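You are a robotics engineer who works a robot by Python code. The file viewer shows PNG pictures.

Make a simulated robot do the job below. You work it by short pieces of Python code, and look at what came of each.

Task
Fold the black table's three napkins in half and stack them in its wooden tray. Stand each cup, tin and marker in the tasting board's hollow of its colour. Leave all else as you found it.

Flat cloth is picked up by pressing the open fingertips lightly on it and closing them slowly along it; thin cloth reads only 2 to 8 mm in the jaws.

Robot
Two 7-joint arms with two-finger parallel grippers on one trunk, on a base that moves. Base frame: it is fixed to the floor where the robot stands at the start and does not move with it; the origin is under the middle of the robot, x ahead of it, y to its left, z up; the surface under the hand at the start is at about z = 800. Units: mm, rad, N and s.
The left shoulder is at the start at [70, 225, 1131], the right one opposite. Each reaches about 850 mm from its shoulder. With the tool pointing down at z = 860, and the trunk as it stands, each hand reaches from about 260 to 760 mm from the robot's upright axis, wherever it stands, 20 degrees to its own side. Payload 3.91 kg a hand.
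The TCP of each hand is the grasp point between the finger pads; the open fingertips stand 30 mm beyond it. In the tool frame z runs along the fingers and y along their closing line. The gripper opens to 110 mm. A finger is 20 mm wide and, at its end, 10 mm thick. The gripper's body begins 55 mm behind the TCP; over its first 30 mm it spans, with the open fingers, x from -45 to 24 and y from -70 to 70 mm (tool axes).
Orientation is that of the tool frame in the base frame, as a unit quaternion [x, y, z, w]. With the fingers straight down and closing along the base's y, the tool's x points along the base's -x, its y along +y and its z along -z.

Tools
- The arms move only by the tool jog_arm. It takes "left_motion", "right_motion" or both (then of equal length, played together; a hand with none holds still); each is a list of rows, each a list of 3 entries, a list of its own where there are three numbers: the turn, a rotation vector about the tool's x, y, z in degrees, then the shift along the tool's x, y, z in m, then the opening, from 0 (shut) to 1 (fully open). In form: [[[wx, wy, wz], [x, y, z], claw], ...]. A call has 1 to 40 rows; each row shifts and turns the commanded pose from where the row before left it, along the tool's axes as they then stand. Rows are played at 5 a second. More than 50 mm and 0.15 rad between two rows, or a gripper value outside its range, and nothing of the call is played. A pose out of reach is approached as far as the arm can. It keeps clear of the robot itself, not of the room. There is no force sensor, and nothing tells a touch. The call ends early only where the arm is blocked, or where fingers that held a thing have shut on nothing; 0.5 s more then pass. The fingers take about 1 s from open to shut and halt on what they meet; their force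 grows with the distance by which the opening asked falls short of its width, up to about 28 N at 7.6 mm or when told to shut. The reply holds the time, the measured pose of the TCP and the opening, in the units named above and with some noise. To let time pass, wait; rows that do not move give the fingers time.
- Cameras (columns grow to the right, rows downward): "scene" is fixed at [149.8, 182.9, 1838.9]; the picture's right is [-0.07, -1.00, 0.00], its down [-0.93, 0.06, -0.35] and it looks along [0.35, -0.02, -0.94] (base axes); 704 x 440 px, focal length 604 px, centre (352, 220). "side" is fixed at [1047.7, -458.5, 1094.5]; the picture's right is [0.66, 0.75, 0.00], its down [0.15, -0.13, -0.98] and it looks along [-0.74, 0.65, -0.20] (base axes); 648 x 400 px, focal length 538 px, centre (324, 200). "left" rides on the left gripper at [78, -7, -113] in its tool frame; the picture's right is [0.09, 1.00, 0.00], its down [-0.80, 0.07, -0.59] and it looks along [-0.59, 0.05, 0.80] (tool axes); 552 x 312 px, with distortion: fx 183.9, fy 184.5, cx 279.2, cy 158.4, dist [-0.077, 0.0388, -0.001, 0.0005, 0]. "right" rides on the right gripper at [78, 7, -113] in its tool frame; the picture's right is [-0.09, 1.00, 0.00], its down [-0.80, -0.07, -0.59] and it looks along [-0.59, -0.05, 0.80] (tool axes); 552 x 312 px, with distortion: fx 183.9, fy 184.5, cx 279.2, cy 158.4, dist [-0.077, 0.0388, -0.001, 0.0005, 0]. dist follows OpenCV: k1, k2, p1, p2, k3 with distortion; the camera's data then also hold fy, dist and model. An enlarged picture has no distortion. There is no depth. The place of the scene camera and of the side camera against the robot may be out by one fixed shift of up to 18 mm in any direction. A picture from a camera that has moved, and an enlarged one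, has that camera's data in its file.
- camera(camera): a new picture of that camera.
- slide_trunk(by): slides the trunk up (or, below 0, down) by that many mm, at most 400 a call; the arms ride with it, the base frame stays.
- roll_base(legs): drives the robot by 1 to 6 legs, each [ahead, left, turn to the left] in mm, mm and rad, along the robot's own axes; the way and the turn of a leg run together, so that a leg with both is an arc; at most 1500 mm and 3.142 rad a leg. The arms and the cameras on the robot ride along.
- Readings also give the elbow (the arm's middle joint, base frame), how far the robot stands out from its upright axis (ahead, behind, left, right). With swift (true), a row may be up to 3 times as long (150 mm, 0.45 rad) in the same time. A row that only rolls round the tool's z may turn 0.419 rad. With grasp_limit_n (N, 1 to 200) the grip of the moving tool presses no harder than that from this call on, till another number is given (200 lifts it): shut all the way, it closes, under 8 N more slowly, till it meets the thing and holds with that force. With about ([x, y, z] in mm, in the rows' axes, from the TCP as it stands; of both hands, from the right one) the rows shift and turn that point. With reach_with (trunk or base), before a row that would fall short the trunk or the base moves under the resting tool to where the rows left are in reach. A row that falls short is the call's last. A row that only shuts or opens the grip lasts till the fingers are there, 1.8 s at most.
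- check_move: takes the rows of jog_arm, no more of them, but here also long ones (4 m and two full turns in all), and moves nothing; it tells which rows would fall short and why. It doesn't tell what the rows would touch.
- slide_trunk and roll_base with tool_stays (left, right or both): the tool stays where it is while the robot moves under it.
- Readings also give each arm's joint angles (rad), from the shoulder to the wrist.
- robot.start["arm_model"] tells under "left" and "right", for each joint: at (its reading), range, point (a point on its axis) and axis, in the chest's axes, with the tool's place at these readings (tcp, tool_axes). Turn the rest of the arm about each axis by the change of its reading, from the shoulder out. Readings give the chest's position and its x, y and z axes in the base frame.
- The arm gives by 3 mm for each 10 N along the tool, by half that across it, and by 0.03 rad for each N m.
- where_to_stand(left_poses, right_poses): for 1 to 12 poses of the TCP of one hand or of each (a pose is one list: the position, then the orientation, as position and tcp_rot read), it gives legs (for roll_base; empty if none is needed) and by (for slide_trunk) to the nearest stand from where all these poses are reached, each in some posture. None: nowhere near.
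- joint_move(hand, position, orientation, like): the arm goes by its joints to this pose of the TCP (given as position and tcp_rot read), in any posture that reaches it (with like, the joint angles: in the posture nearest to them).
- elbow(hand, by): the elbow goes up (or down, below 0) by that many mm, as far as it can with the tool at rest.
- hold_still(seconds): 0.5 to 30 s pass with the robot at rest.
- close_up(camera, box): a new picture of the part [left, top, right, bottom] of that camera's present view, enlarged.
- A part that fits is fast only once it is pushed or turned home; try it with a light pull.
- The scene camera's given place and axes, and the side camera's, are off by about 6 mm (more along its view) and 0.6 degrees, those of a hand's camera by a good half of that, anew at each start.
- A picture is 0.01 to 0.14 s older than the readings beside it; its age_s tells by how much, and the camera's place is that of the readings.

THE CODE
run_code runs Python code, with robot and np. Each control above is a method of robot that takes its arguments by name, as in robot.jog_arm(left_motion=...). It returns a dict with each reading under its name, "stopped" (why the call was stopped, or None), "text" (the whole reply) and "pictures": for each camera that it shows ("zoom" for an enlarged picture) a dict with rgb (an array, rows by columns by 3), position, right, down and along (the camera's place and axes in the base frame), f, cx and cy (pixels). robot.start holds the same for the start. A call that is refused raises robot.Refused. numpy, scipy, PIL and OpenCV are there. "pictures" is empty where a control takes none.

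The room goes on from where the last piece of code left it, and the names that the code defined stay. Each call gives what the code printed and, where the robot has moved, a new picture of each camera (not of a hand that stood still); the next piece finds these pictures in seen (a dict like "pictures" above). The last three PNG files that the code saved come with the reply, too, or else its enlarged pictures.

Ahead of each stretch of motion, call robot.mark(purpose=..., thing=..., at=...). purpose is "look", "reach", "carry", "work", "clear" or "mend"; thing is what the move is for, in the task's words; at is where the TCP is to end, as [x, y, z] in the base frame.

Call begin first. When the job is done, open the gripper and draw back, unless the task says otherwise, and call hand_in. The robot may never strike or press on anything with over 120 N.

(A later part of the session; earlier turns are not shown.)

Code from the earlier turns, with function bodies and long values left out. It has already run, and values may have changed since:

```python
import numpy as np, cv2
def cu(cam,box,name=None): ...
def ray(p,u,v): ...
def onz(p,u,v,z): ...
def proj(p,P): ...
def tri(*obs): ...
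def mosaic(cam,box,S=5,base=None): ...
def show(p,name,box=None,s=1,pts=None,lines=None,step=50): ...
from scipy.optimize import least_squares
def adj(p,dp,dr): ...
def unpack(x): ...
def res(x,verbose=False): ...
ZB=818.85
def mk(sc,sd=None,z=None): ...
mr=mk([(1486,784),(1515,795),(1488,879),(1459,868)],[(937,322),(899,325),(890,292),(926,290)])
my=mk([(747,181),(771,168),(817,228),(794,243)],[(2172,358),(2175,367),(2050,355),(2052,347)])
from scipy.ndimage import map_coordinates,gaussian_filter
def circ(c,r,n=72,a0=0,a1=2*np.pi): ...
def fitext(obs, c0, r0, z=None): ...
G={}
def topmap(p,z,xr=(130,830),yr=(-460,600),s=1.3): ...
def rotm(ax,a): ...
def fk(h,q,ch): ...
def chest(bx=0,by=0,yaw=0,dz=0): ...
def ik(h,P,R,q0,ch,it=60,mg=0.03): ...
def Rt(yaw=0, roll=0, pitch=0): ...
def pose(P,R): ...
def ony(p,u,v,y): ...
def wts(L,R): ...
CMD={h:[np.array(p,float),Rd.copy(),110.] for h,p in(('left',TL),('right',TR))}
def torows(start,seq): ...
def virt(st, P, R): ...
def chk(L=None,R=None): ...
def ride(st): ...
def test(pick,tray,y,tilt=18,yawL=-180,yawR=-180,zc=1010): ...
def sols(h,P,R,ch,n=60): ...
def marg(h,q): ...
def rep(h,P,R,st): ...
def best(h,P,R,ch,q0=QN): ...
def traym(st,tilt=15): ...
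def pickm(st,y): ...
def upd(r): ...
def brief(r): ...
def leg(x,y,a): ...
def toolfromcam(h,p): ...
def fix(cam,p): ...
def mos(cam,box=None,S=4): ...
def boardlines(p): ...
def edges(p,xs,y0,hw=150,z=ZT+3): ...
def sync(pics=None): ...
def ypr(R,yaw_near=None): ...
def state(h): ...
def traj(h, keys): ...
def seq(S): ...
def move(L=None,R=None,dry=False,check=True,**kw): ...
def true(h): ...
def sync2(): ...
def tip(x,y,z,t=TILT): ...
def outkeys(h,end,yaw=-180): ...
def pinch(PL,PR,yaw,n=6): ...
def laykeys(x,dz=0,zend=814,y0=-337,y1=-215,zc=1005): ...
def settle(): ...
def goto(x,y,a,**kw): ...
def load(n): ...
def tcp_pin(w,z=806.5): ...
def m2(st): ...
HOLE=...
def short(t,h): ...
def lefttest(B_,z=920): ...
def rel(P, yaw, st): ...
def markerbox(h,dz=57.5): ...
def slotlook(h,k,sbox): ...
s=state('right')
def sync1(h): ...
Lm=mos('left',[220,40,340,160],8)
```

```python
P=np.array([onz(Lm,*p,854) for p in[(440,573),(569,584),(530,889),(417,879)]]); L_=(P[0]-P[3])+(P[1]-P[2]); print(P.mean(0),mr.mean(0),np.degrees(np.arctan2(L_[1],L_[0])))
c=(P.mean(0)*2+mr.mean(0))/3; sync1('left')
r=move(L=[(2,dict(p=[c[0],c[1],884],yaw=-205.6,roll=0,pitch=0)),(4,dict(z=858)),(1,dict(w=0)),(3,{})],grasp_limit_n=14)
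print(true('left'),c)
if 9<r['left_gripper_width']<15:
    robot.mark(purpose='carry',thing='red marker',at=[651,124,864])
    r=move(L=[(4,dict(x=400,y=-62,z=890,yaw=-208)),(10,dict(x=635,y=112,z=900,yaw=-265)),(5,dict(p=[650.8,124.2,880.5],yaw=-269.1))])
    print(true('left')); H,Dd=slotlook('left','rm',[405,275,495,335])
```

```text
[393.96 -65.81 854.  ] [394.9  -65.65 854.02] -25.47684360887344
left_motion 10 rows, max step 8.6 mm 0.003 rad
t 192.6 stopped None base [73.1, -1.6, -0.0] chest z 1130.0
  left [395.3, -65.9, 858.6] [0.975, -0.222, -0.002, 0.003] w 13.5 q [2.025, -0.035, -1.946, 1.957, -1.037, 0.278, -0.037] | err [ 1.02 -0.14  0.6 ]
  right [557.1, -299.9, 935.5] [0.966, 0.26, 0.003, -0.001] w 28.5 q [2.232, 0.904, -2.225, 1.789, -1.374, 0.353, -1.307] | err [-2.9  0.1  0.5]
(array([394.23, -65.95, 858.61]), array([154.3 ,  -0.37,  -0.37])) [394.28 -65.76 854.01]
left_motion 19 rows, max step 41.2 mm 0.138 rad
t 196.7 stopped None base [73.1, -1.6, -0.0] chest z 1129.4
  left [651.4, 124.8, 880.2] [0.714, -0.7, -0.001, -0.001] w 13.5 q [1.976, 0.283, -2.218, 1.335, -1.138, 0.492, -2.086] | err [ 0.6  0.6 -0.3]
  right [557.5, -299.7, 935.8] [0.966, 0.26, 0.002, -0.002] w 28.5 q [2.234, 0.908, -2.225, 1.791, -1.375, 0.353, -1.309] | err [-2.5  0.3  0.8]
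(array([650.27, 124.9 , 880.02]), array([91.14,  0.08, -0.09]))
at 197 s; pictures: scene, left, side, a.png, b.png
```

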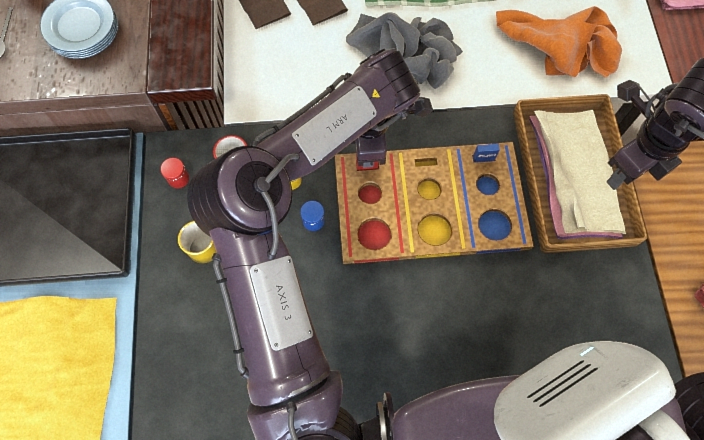

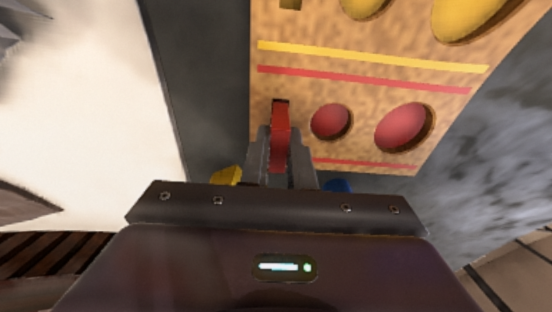

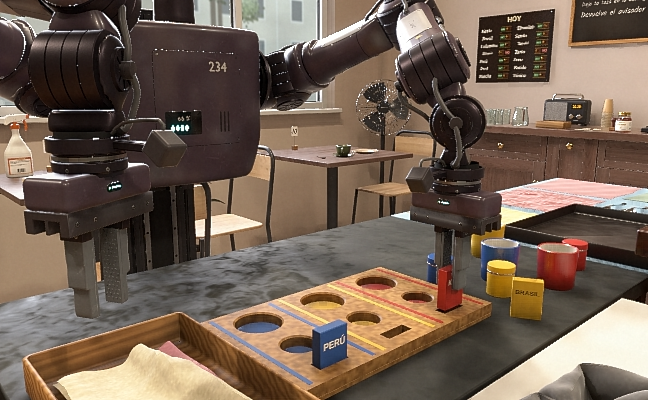

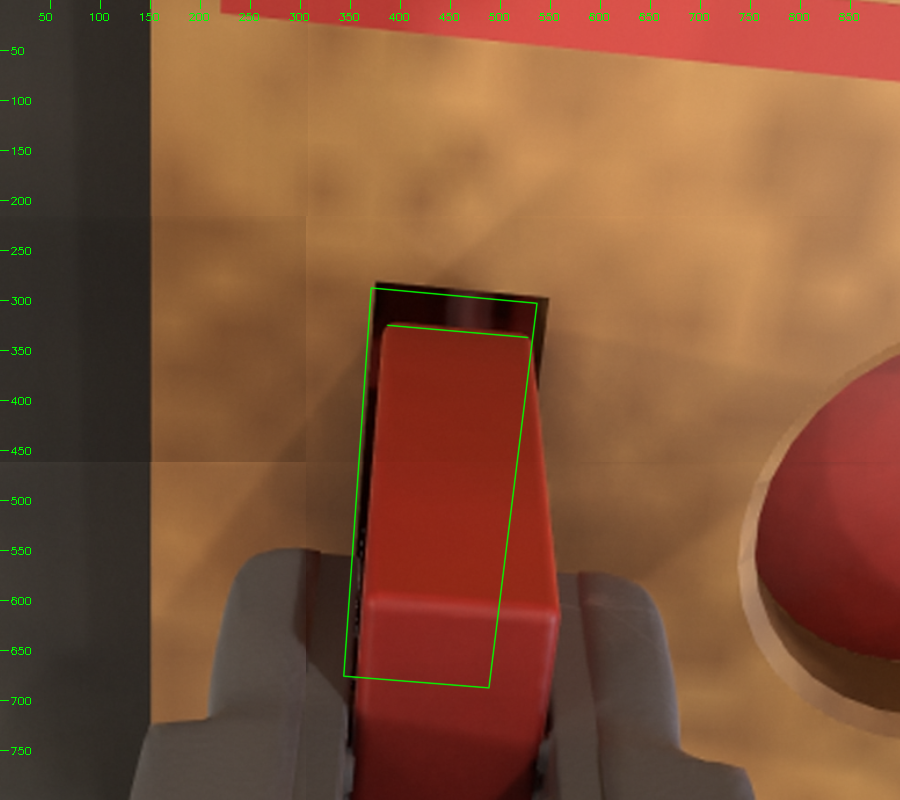

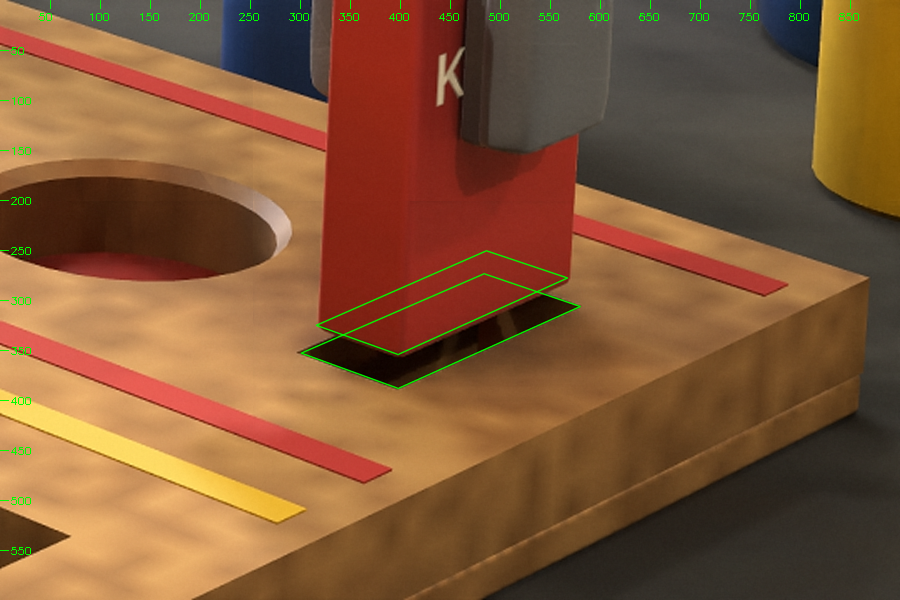

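```python
s=state('left')
r=move(L=[(2,dict(x=s[0]-.5,y=s[1]-1.0,z=s[2]-1)),(6,dict(z=s[2]-16.6))])
print(true('left')); H,Dd=slotlook('left','rm',[405,275,495,335])
S7=mos('scene',[120,90,350,280],4); D7=mos('side',[400,200,620,340],4)
show(D7,'c.png',s=1.4,lines=boardlines(D7))
```

```text
left_motion 8 rows, max step 3.7 mm 0.000 rad
t 198.4 stopped None base [73.1, -1.6, -0.0] chest z 1129.4
  left [650.3, 123.0, 864.3] [0.714, -0.7, -0.001, -0.001] w 13.5 q [1.946, 0.279, -2.222, 1.335, -1.117, 0.468, -2.075] | err [ 0.  -0.2  0.4]
  right [557.5, -299.7, 935.7] [0.966, 0.26, 0.002, -0.002] w 28.5 q [2.234, 0.908, -2.225, 1.791, -1.375, 0.353, -1.309] | err [-2.5  0.3  0.7]
(array([649.17, 123.12, 864.22]), array([91.13,  0.08, -0.05]))
at 198 s; pictures: scene, left, side, a.png, b.png, c.png
```

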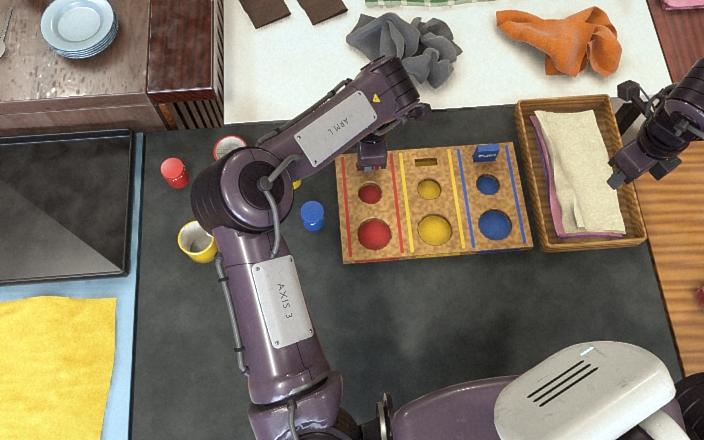

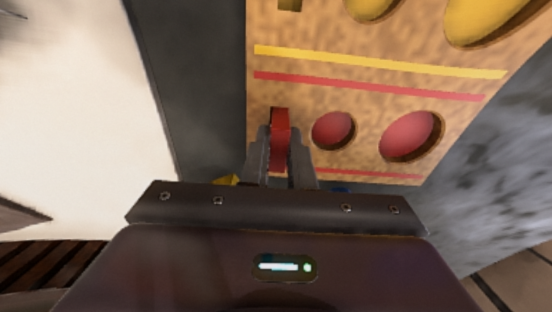

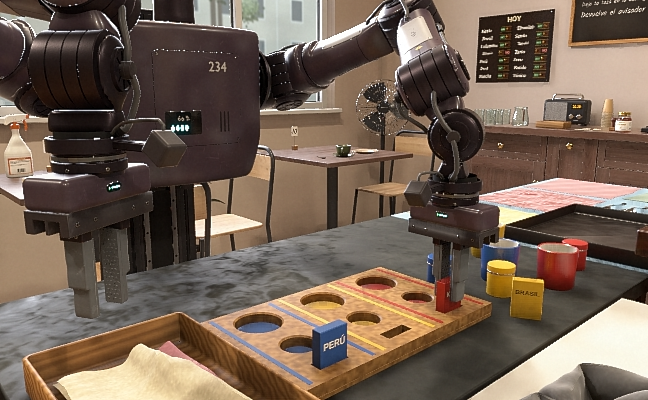

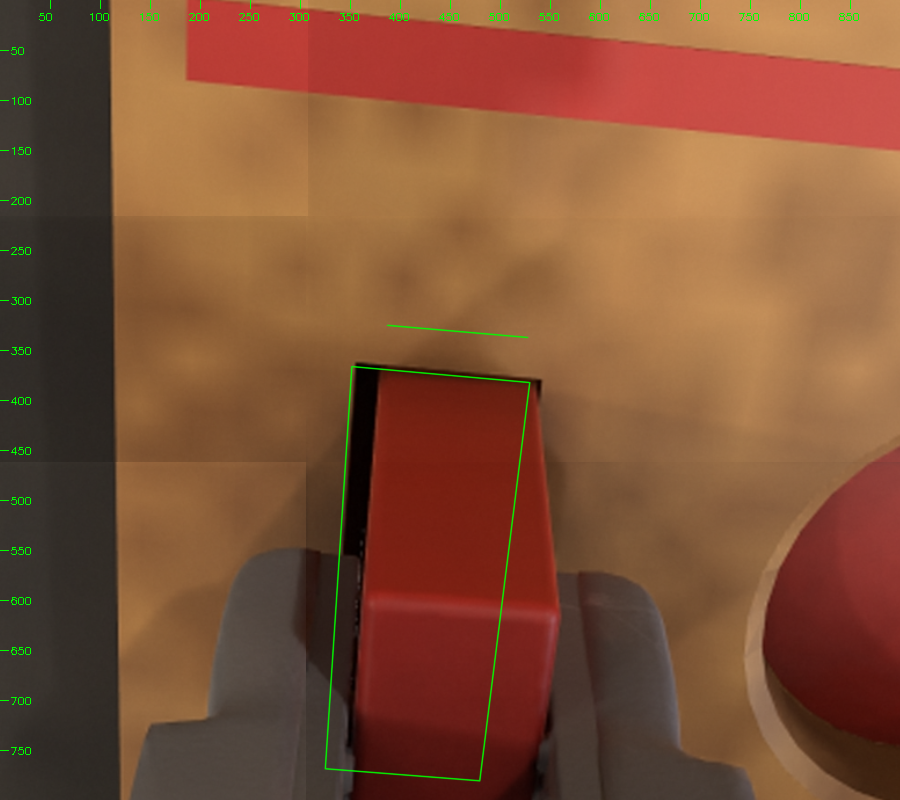

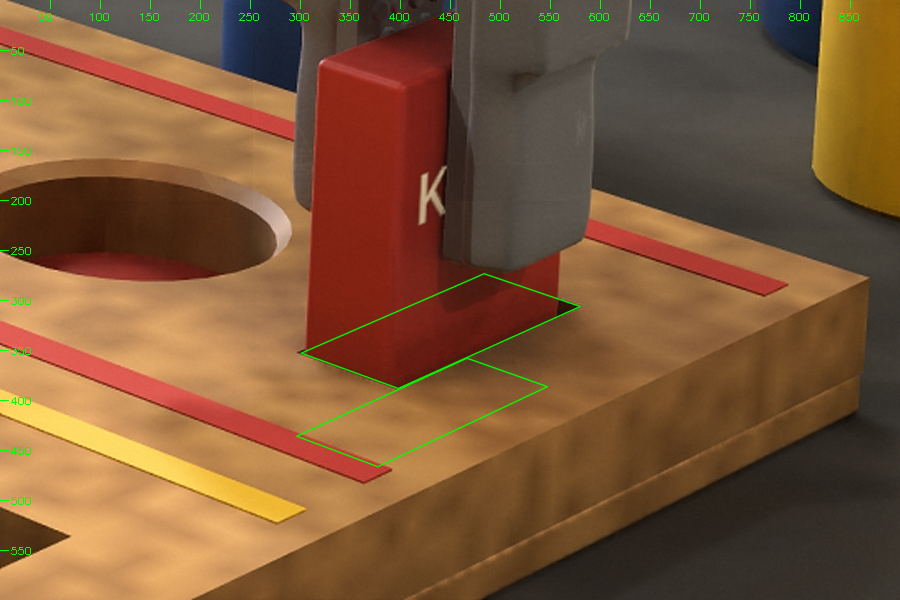

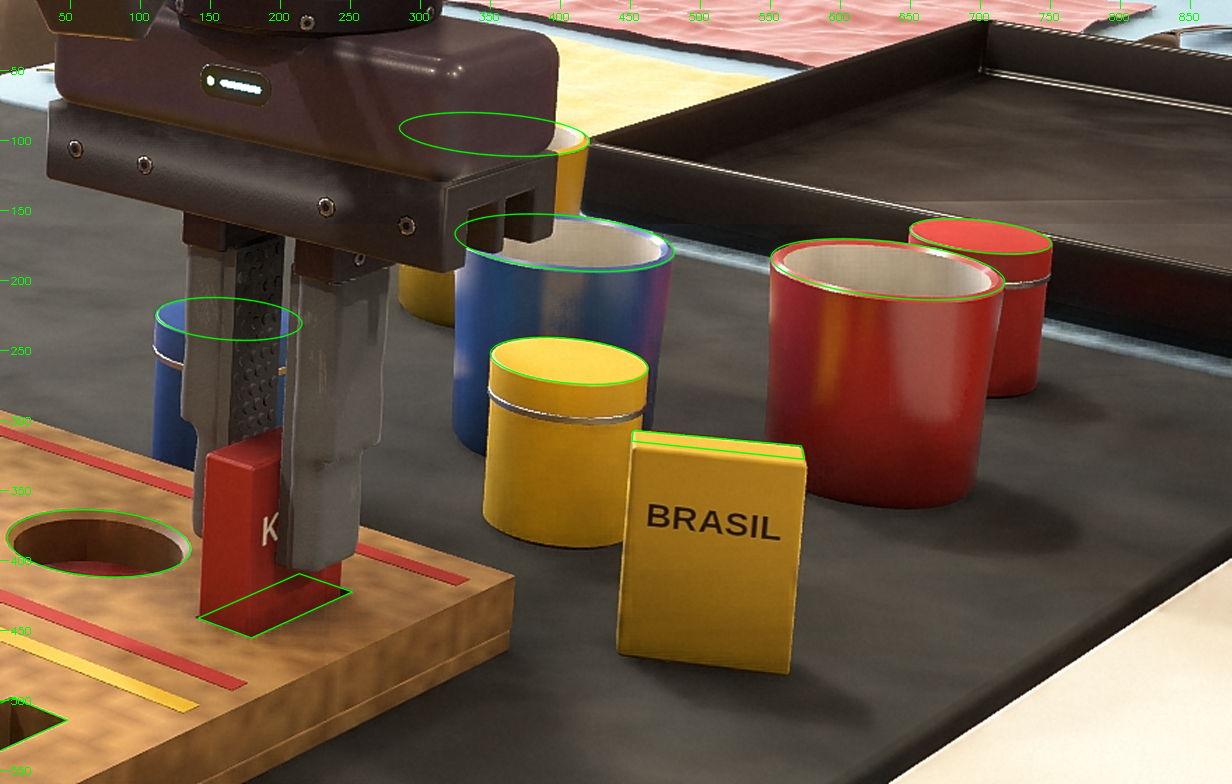

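```python
OFF=np.array([-.7,-.5])
def hoverlook(k):
    c=G[k][0]; p=mos('left',[190,30,370,175],5)
    # radial edge search in the plane of the top
    a=np.linspace(0,2*np.pi,72,endpoint=False); rr=np.arange(c[3]-3,c[3]+3.01,.1)
    Pp=np.stack([c[0]+OFF[0]+np.outer(np.cos(a),rr),c[1]+OFF[1]+np.outer(np.sin(a),rr),np.full((72,len(rr)),c[2])],-1)
    q=proj(p,Pp.reshape(-1,3)); im=gaussian_filter(p['rgb'].astype(float),(1,1,0))
    V=np.stack([map_coordinates(im[...,i],[q[:,1],q[:,0]],order=1) for i in range(3)],-1).reshape(72,len(rr),3)
    sat=V.max(-1)-V.min(-1); g=-(sat[:,4:]-sat[:,:-4]); j=g.argmax(1); w=g.max(1); ok=w>15
    E=Pp[np.arange(72),j+2,:2][ok]
    s=least_squares(lambda x:np.linalg.norm(E-x,axis=1)-c[3],c[:2]+OFF,loss='cauchy',f_scale=.3)
    print(k,'model',c[:2],'seen',s.x,'points',ok.sum(),'inliers',(np.abs(s.fun)<.5).sum())
    show(p,'a.png',lines=[proj(p,circ([*s.x,c[2]],c[3]))],pts=proj(p,np.c_[E,np.full(len(E),c[2])]))
    return s.x
def tonext(k,yaw,wopen,wrel,zt=905,n=9):
    c=G[k][0]; s=state('left'); zh=c[2]+30+10
    robot.mark(purpose='reach',thing=NAME[k],at=[float(c[0]),float(c[1]),855.])
    e=np.array([c[0]+OFF[0],c[1]+OFF[1]]); a=s[:2]+(e-s[:2])*.06; b=s[:2]+(e-s[:2])*.95
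    return move(L=[(1,dict(w=wrel)),(3,{}),(4,dict(z=zt-6)),(2,dict(x=a[0],y=a[1],z=zt+6,yaw=s[3]+(yaw-s[3])*.08)),(n,dict(x=b[0],y=b[1],z=max(zt+6,zh+4),yaw=s[3]+(yaw-s[3])*.96,w=wopen)),(3,dict(p=[*e,zh],yaw=yaw,roll=0,pitch=0))])
NAME=dict(btin='blue tin',ytin='yellow tin',rtin='red tin',bcup='blue cup',ycup='yellow cup',rcup='red cup')
sync1('left')
r=tonext('btin',-215,62,28,n=8)
ctr=hoverlook('btin')
```

```text
left_motion 21 rows, max step 21.1 mm 0.137 rad
t 203.7 stopped None base [73.1, -1.6, -0.0] chest z 1130.1
  left [556.4, 231.2, 886.2] [0.953, -0.302, 0.0, 0.002] w 60.8 q [2.046, 0.792, -2.133, 1.822, -1.279, 0.265, -1.208] | err [ 1.53  1.58 -1.01]
  right [557.4, -299.0, 935.9] [0.966, 0.26, 0.003, -0.001] w 28.5 q [2.232, 0.906, -2.225, 1.789, -1.372, 0.353, -1.309] | err [-2.6  1.   0.9]
btin model [555.57 230.12] seen [554.87 229.82] points 72 inliers 52
at 204 s; pictures: scene, left, side, a.png
```

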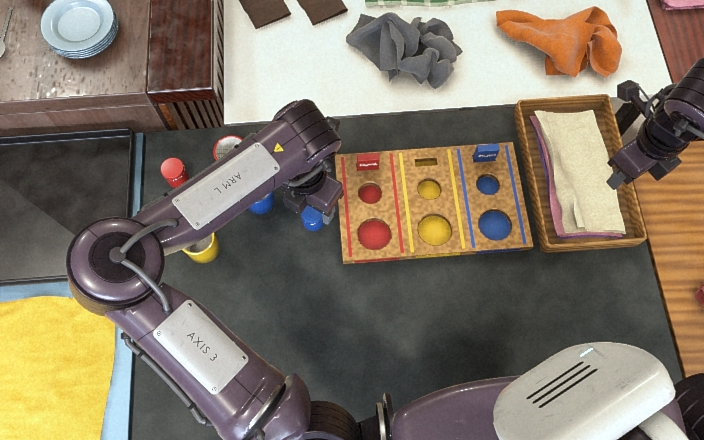

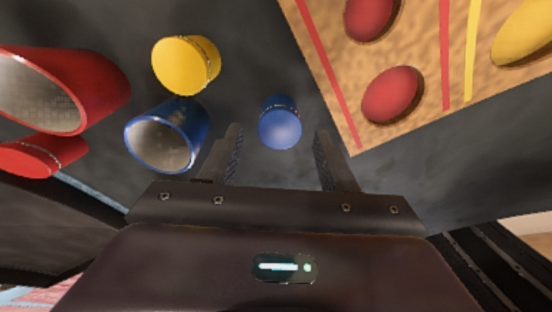

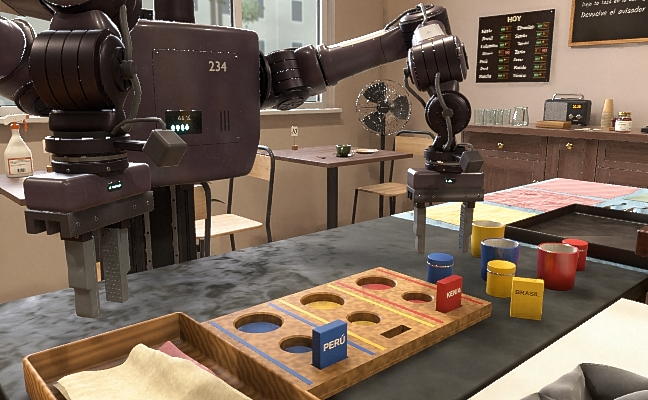

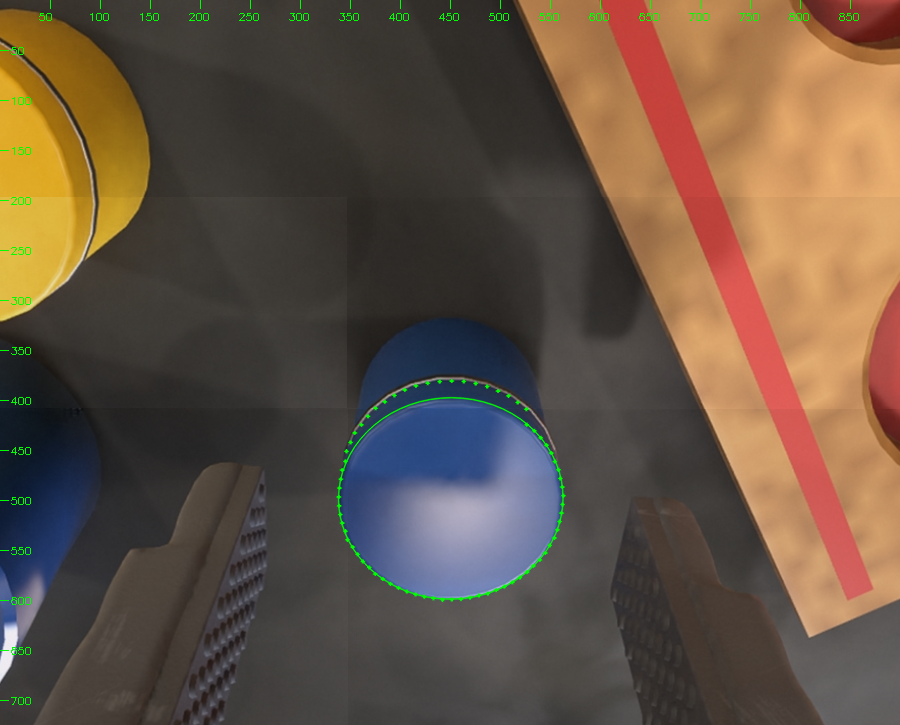

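```python
def pickplace(k,ctr,zg,yaw2,zc,n,wexp,via=None,lim=14):
    sync1('left'); s=state('left')
    r=move(L=[(2,dict(x=ctr[0],y=ctr[1],z=s[2]-10,roll=0,pitch=0)),(4,dict(z=zg)),(1,dict(w=0)),(3,{})],grasp_limit_n=lim)
    if r is None or r['stopped'] or abs(r['left_gripper_width']-wexp)>4: print('GRIP?'); return
    P,R=toolfromcam('left',robot.camera(camera='left')['pictures']['left'])
    o=R.T@(np.array([*ctr,800.3])-P); print('bottom in tool',o); o[1]=-(R.T@[0,0,1])[1]*0
    sync1('left'); s=state('left'); h=np.array(HOLE[k])+OFF
    robot.mark(purpose='carry',thing=NAME[k],at=[float(h[0]),float(h[1]),float(zg+5.4)])
    T=np.array([*h,ZB+4])-Rt(yaw2)@o
    a=s[:2]+(T[:2]-s[:2])*.03; b=s[:2]+(T[:2]-s[:2])*.96
    keys=[(3,dict(z=s[2]+(zc-s[2])*.6)),(2,dict(x=a[0],y=a[1],z=zc-2,yaw=s[3]+(yaw2-s[3])*.04))]
    if via is not None: keys+=[(n//2,dict(x=via[0],y=via[1],z=zc,yaw=(s[3]+yaw2)/2)),(n-n//2,dict(x=b[0],y=b[1],z=min(zc,T[2]+22),yaw=s[3]+(yaw2-s[3])*.97))]
    else: keys+=[(n,dict(x=b[0],y=b[1],z=min(zc,T[2]+22),yaw=s[3]+(yaw2-s[3])*.97))]
    keys+=[(4,dict(p=T,yaw=yaw2,roll=0,pitch=0))]
    r=move(L=keys)
    if r is None or r['stopped']: print('CARRY?'); return
    P,R=toolfromcam('left',robot.camera(camera='left')['pictures']['left']); B=P+R@o; print('bottom now',B,'hole',h)
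    d=h-B[:2]; s=state('left'); dz=805.2-B[2]
    d=np.where(np.abs(d)>.4,d*.7,0)
    r=move(L=[(2,dict(x=s[0]+d[0],y=s[1]+d[1],z=s[2]-2)),(6,dict(z=s[2]+dz))])
    P,R=toolfromcam('left',robot.camera(camera='left')['pictures']['left']); B=P+R@o; print('seated bottom',B); return B
B=pickplace('btin',ctr,853,-190,895,10,41)
show(mos('side',[220,270,400,390],6),'a.png')
```

```text
left_motion 10 rows, max step 7.6 mm 0.003 rad
t 206.9 stopped None base [73.1, -1.6, -0.0] chest z 1130.1
  left [556.4, 229.4, 853.3] [0.953, -0.302, -0.001, -0.003] w 39.6 q [1.974, 0.775, -2.149, 1.808, -1.227, 0.202, -1.199] | err [ 1.53 -0.42  0.3 ]
  right [557.5, -299.0, 936.0] [0.966, 0.26, 0.003, -0.001] w 28.5 q [2.232, 0.906, -2.225, 1.789, -1.372, 0.353, -1.309] | err [-2.5  1.   1. ]
bottom in tool [-0.54 -0.05 52.93]
left_motion 19 rows, max step 42.5 mm 0.057 rad
t 211.0 stopped None base [73.1, -1.6, -0.0] chest z 1130.5
  left [600.7, -98.8, 876.3] [0.996, -0.087, 0.0, 0.0] w 39.6 q [1.864, -0.244, -2.049, 1.021, -1.234, 0.52, -0.456] | err [ 1.37 -1.11  0.52]
  right [557.5, -299.8, 935.7] [0.966, 0.26, 0.002, -0.002] w 28.5 q [2.232, 0.904, -2.225, 1.791, -1.372, 0.351, -1.306] | err [-2.5  0.2  0.7]
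bottom now [599.05 -98.82 823.51] hole [598.8 -97.6]
left_motion 8 rows, max step 3.7 mm 0.000 rad
t 212.8 stopped None base [73.1, -1.6, -0.0] chest z 1130.6
  left [601.6, -98.0, 859.1] [0.996, -0.087, 0.001, 0.0] w 39.6 q [1.829, -0.25, -2.065, 1.012, -1.211, 0.497, -0.452] | err [ 2.27 -1.16  1.63]
  right [557.4, -299.8, 935.8] [0.966, 0.26, 0.003, -0.001] w 28.5 q [2.232, 0.904, -2.225, 1.791, -1.372, 0.351, -1.306] | err [-2.6  0.2  0.8]
seated bottom [600.09 -97.82 806.06]
at 213 s; pictures: scene, left, side, a.png
```

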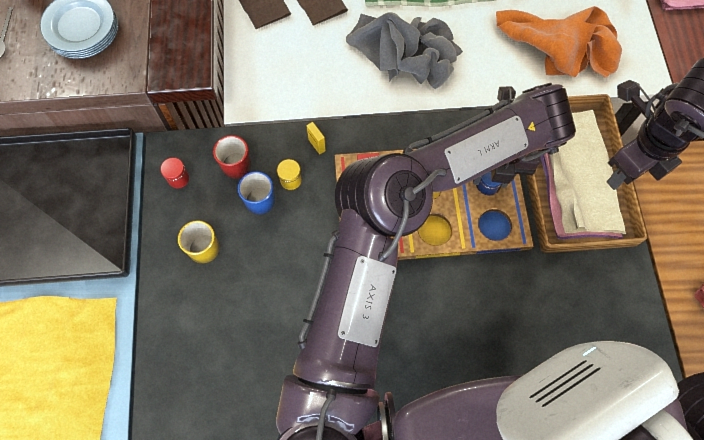

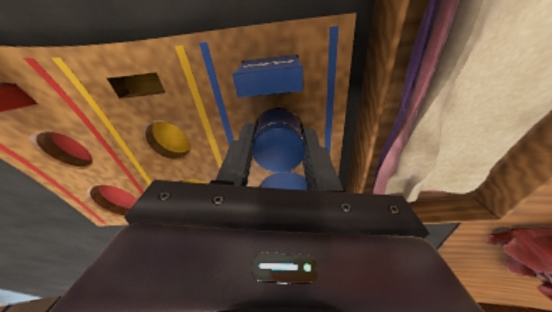

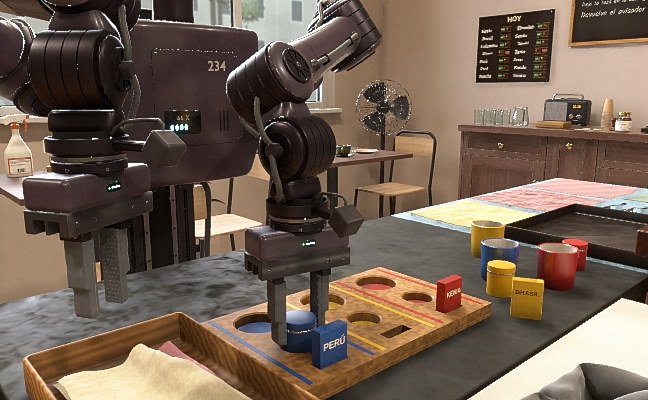

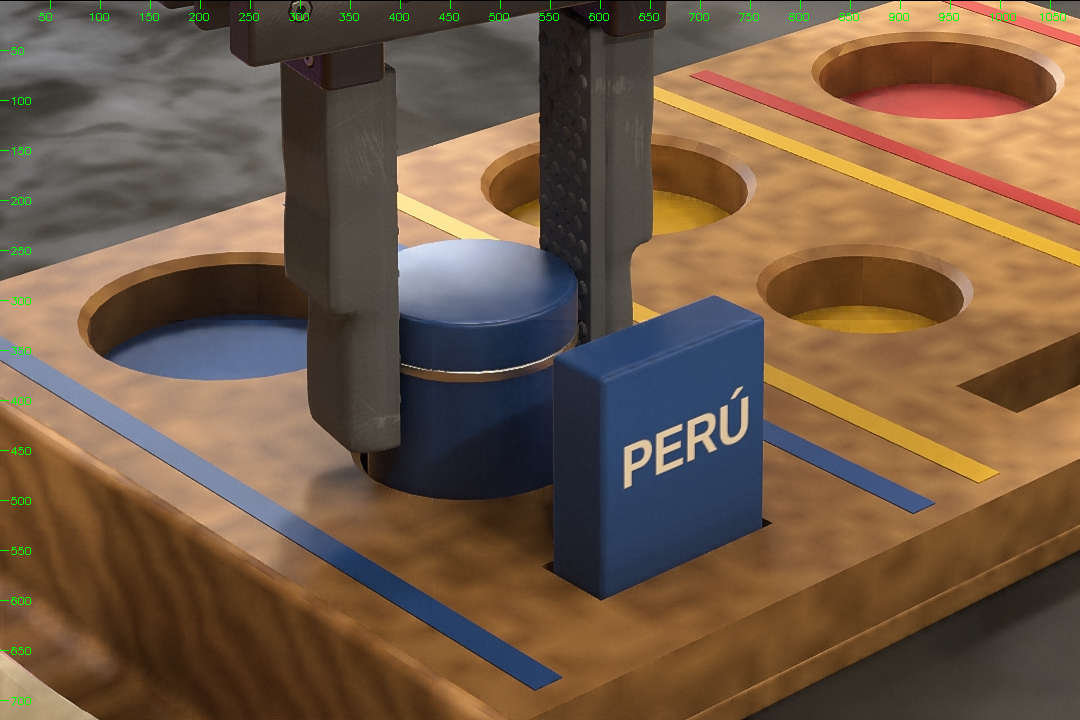

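```python
r=tonext('bcup',-180,82,56,zt=908,n=12)
ctr=hoverlook('bcup')
```

```text
left_motion 25 rows, max step 40.6 mm 0.016 rad
t 219.4 stopped None base [73.1, -1.6, -0.0] chest z 1130.3
  left [602.0, 327.2, 902.4] [1.0, -0.001, 0.003, -0.001] w 81.6 q [2.15, 0.819, -2.323, 1.573, -1.257, 0.375, -0.904] | err [ 0.42 -0.62  0.47]
  right [557.5, -298.7, 936.0] [0.966, 0.26, 0.003, -0.001] w 28.5 q [2.232, 0.906, -2.227, 1.789, -1.372, 0.353, -1.309] | err [-2.5  1.3  1. ]
bcup model [602.28 328.32] seen [601.69 327.67] points 69 inliers 58
at 219 s; pictures: scene, left, side, a.png
```

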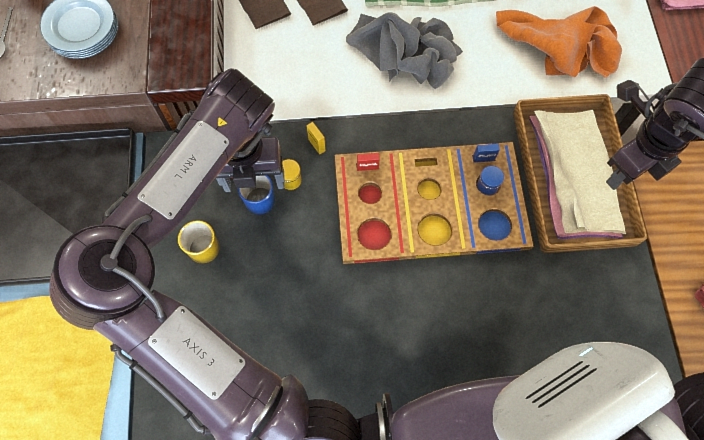

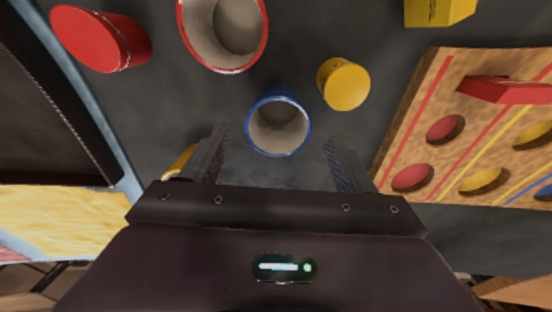

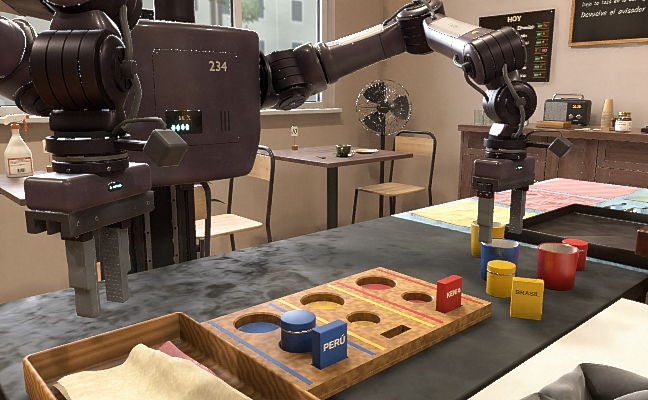

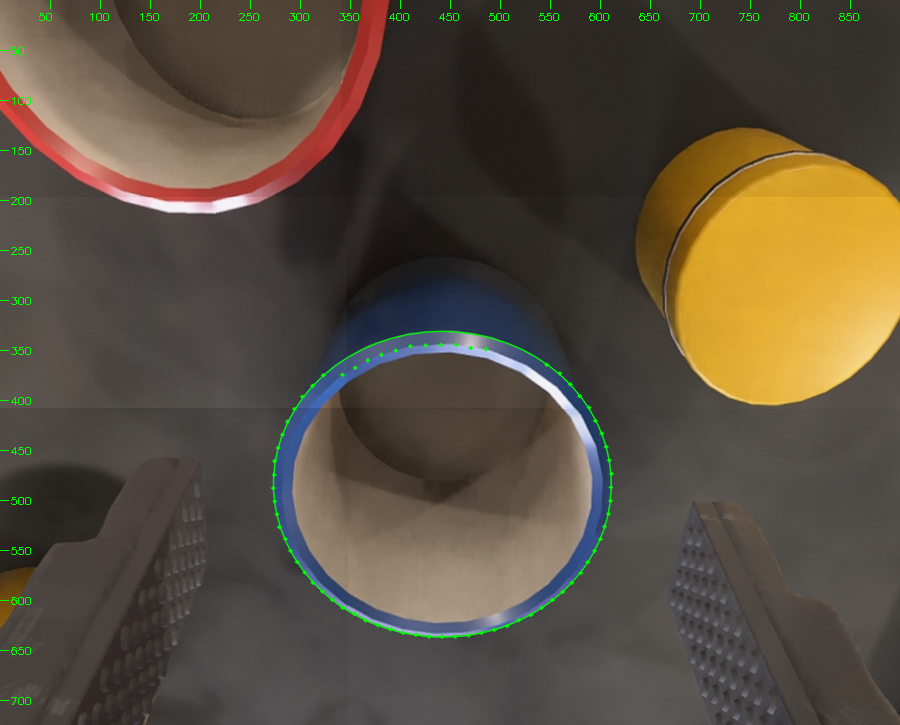

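```python
B=pickplace('bcup',ctr,858,-180,920,13,61,via=[556,115])
show(mos('side',[210,255,390,385],6),'a.png')
```

```text
left_motion 10 rows, max step 11.4 mm 0.002 rad
t 222.7 stopped None base [73.1, -1.6, -0.0] chest z 1131.2
  left [602.4, 327.8, 858.1] [1.0, -0.002, 0.0, 0.001] w 60.5 q [2.014, 0.836, -2.274, 1.545, -1.21, 0.3, -0.911] | err [0.71 0.13 0.1 ]
  right [557.4, -298.8, 936.0] [0.966, 0.26, 0.003, -0.001] w 28.5 q [2.231, 0.906, -2.227, 1.789, -1.37, 0.351, -1.309] | err [-2.6  1.2  1. ]
bottom in tool [ 0.32 -0.19 57.78]
left_motion 22 rows, max step 41.9 mm 0.001 rad
t 228.4 stopped None base [73.1, -1.6, -0.0] chest z 1130.7
  left [521.1, -98.6, 878.3] [1.0, 0.003, -0.001, -0.001] w 60.5 q [1.913, -0.122, -1.936, 1.421, -1.216, 0.393, -0.012] | err [ 2.72  0.1  -2.33]
  right [557.5, -299.8, 935.7] [0.966, 0.26, 0.002, -0.002] w 28.5 q [2.231, 0.904, -2.225, 1.791, -1.372, 0.351, -1.306] | err [-2.5  0.2  0.7]
bottom now [520.19 -98.57 820.54] hole [518.7 -98.7]
left_motion 8 rows, max step 3.0 mm 0.000 rad
t 230.2 stopped None base [73.1, -1.6, -0.0] chest z 1130.8
  left [520.1, -98.7, 864.1] [1.0, 0.003, -0.001, -0.001] w 60.5 q [1.885, -0.127, -1.951, 1.417, -1.201, 0.368, -0.009] | err [ 2.76  0.   -1.19]
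  right [557.4, -299.7, 935.8] [0.966, 0.26, 0.003, -0.001] w 28.5 q [2.231, 0.904, -2.225, 1.791, -1.372, 0.351, -1.306] | err [-2.6  0.3  0.8]
seated bottom [519.22 -98.69 806.28]
at 230 s; pictures: scene, left, side, a.png
```

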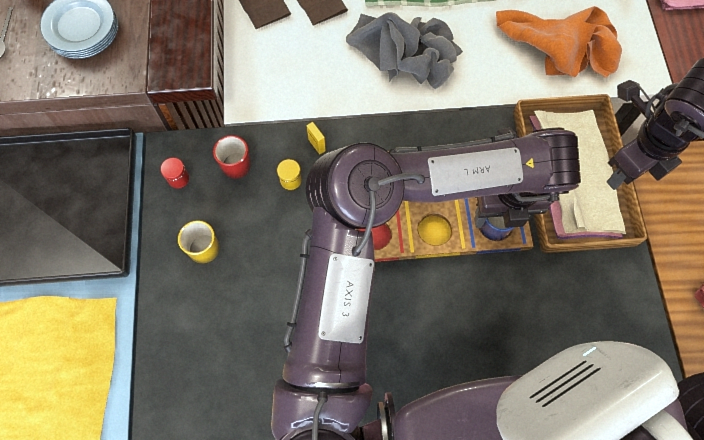

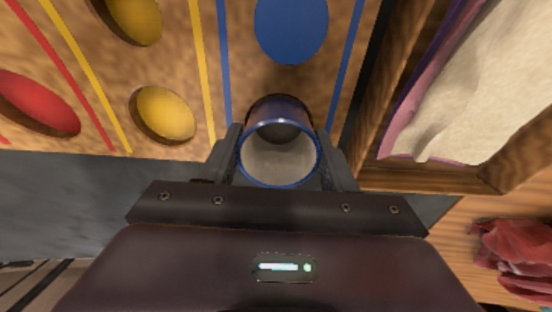

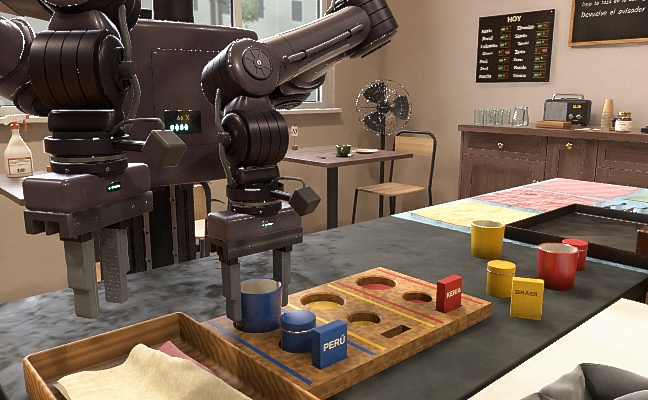

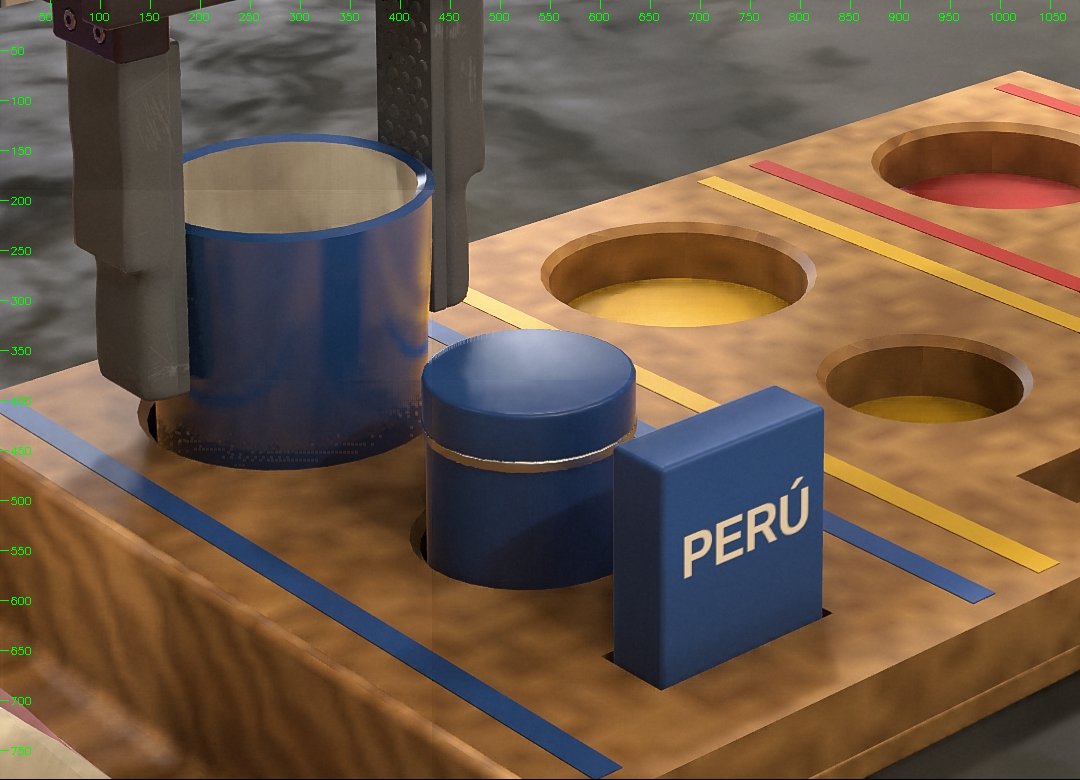

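```python
sync1('left'); c=my.mean(0); G['ym']=(np.array([c[0],c[1],854.5,0]),0); NAME['ym']='yellow marker'
r=tonext('ym',-148.9,32,76,zt=912,n=11)
del G['ym']
Lm=mos('left',[220,40,340,160],8); show(Lm,'a.png',lines=[proj(Lm,my[[0,1,2,3,0]])])
```

```text
left_motion 24 rows, max step 38.8 mm 0.055 rad
t 235.8 stopped None base [73.1, -1.6, -0.0] chest z 1130.0
  left [714.2, 215.7, 895.5] [0.964, 0.266, 0.0, -0.001] w 32.2 q [1.922, 0.274, -2.323, 0.967, -1.204, 0.637, -0.344] | err [ 3.3  -1.22  1.  ]
  right [557.7, -299.5, 935.7] [0.966, 0.26, 0.003, -0.001] w 28.5 q [2.234, 0.908, -2.225, 1.791, -1.374, 0.351, -1.307] | err [-2.3  0.5  0.7]
at 236 s; pictures: scene, left, side, a.png
```

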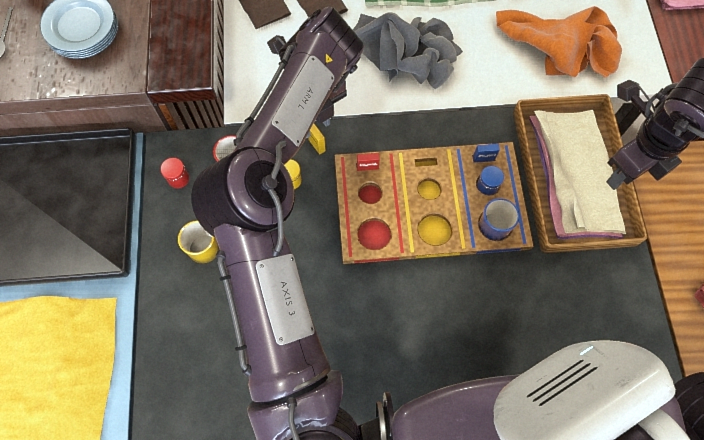

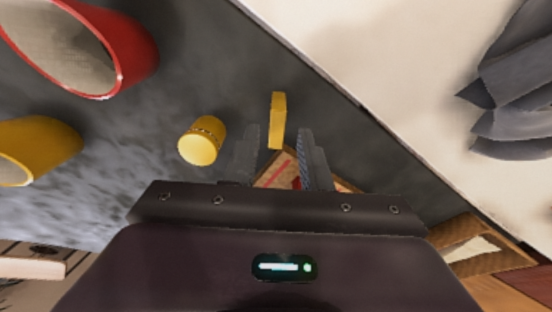

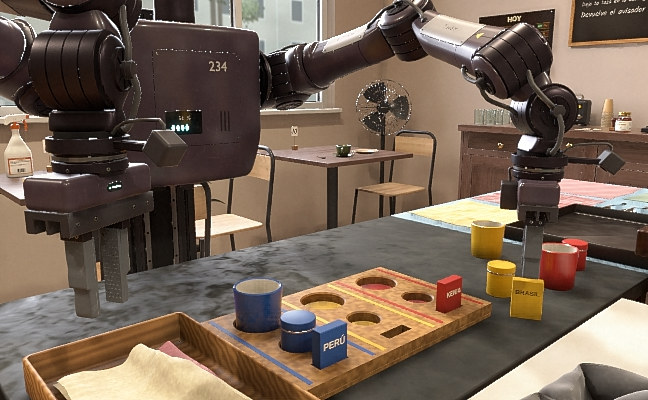

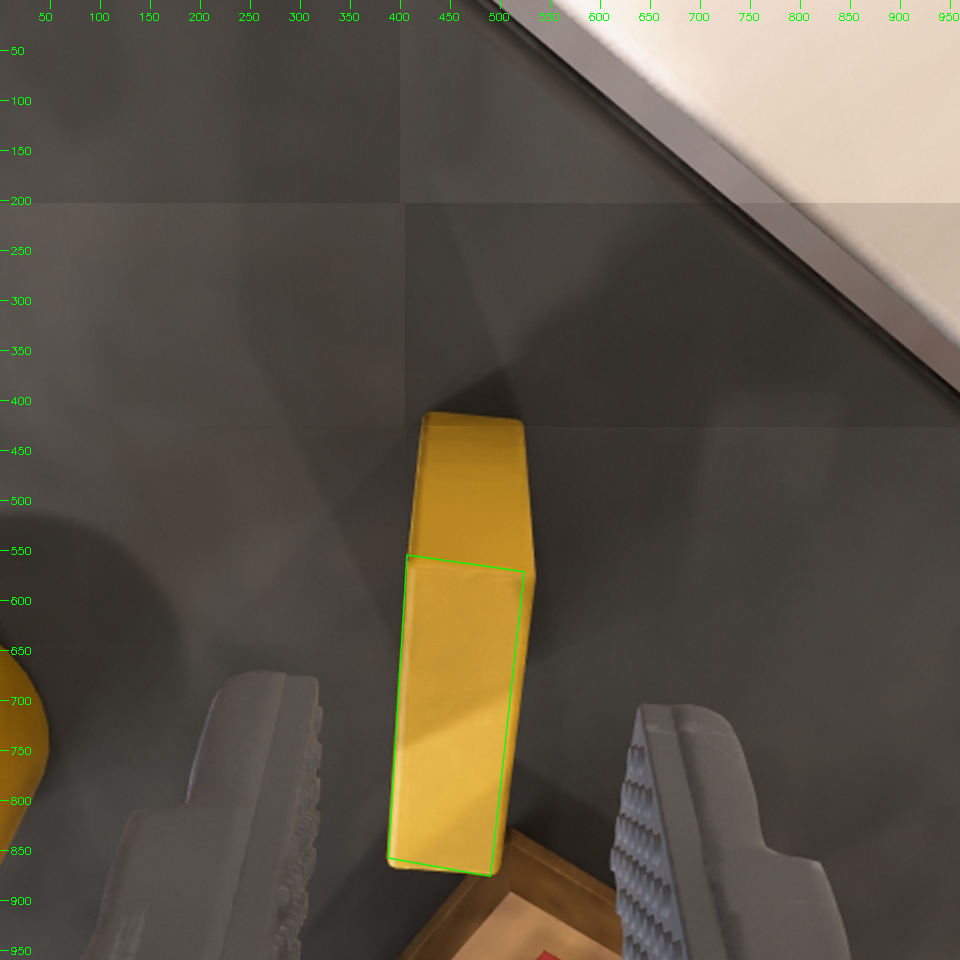

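```python
P=np.array([onz(Lm,*p,854) for p in[(408,561),(536,572),(500,876),(387,867)]]); L_=(P[0]-P[3])+(P[1]-P[2]); ang=np.degrees(np.arctan2(L_[1],L_[0])); print(P.mean(0),my.mean(0),ang)
c=P.mean(0); sync1('left')
r=move(L=[(2,dict(p=[c[0],c[1],884],yaw=ang-180,roll=0,pitch=0)),(4,dict(z=858)),(1,dict(w=0)),(3,{})],grasp_limit_n=14)
print(true('left'),c)
if 9<r['left_gripper_width']<15:
    sync1('left')
    robot.mark(purpose='carry',thing='yellow marker',at=[652,14,864])
    r=move(L=[(3,dict(z=895)),(3,dict(x=708,y=200,z=926,yaw=-143)),(5,dict(x=672,y=75,z=926,yaw=-108)),(3,dict(x=654,y=20,z=908,yaw=-92)),(4,dict(p=[651.6,13.6,881],yaw=-89.1,roll=0,pitch=0))])
    print(true('left')); H,Dd=slotlook('left','ym',[352,300,442,360])
```

```text
[711.24 216.35 854.  ] [711.6  217.42 854.7 ] 30.84157176140433
left_motion 10 rows, max step 8.6 mm 0.001 rad
t 239.4 stopped None base [73.1, -1.6, -0.0] chest z 1130.0
  left [711.5, 217.3, 858.1] [0.964, 0.266, 0.002, -0.001] w 13.7 q [1.855, 0.295, -2.306, 0.986, -1.15, 0.569, -0.314] | err [0.26 0.95 0.1 ]
  right [557.5, -299.4, 935.8] [0.966, 0.26, 0.003, -0.001] w 28.5 q [2.234, 0.908, -2.225, 1.791, -1.374, 0.351, -1.307] | err [-2.5  0.6  0.8]
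(array([710.43, 217.33, 858.14]), array([-149.04,    0.09,    0.26])) [711.24 216.35 854.  ]
left_motion 18 rows, max step 31.1 mm 0.143 rad
t 243.3 stopped None base [73.1, -1.6, -0.0] chest z 1130.8
  left [652.6, 13.3, 880.6] [0.702, 0.712, 0.002, -0.001] w 13.7 q [1.866, 0.007, -2.082, 1.086, -1.25, 0.489, 1.1] | err [ 1.  -0.3 -0.4]
  right [557.5, -299.7, 935.7] [0.966, 0.26, 0.003, -0.001] w 28.5 q [2.232, 0.906, -2.225, 1.791, -1.372, 0.351, -1.306] | err [-2.5  0.3  0.7]
(array([651.68,  13.42, 880.58]), array([-89.12,   0.11,   0.19]))
at 243 s; pictures: scene, left, side, a.png, b.png
```

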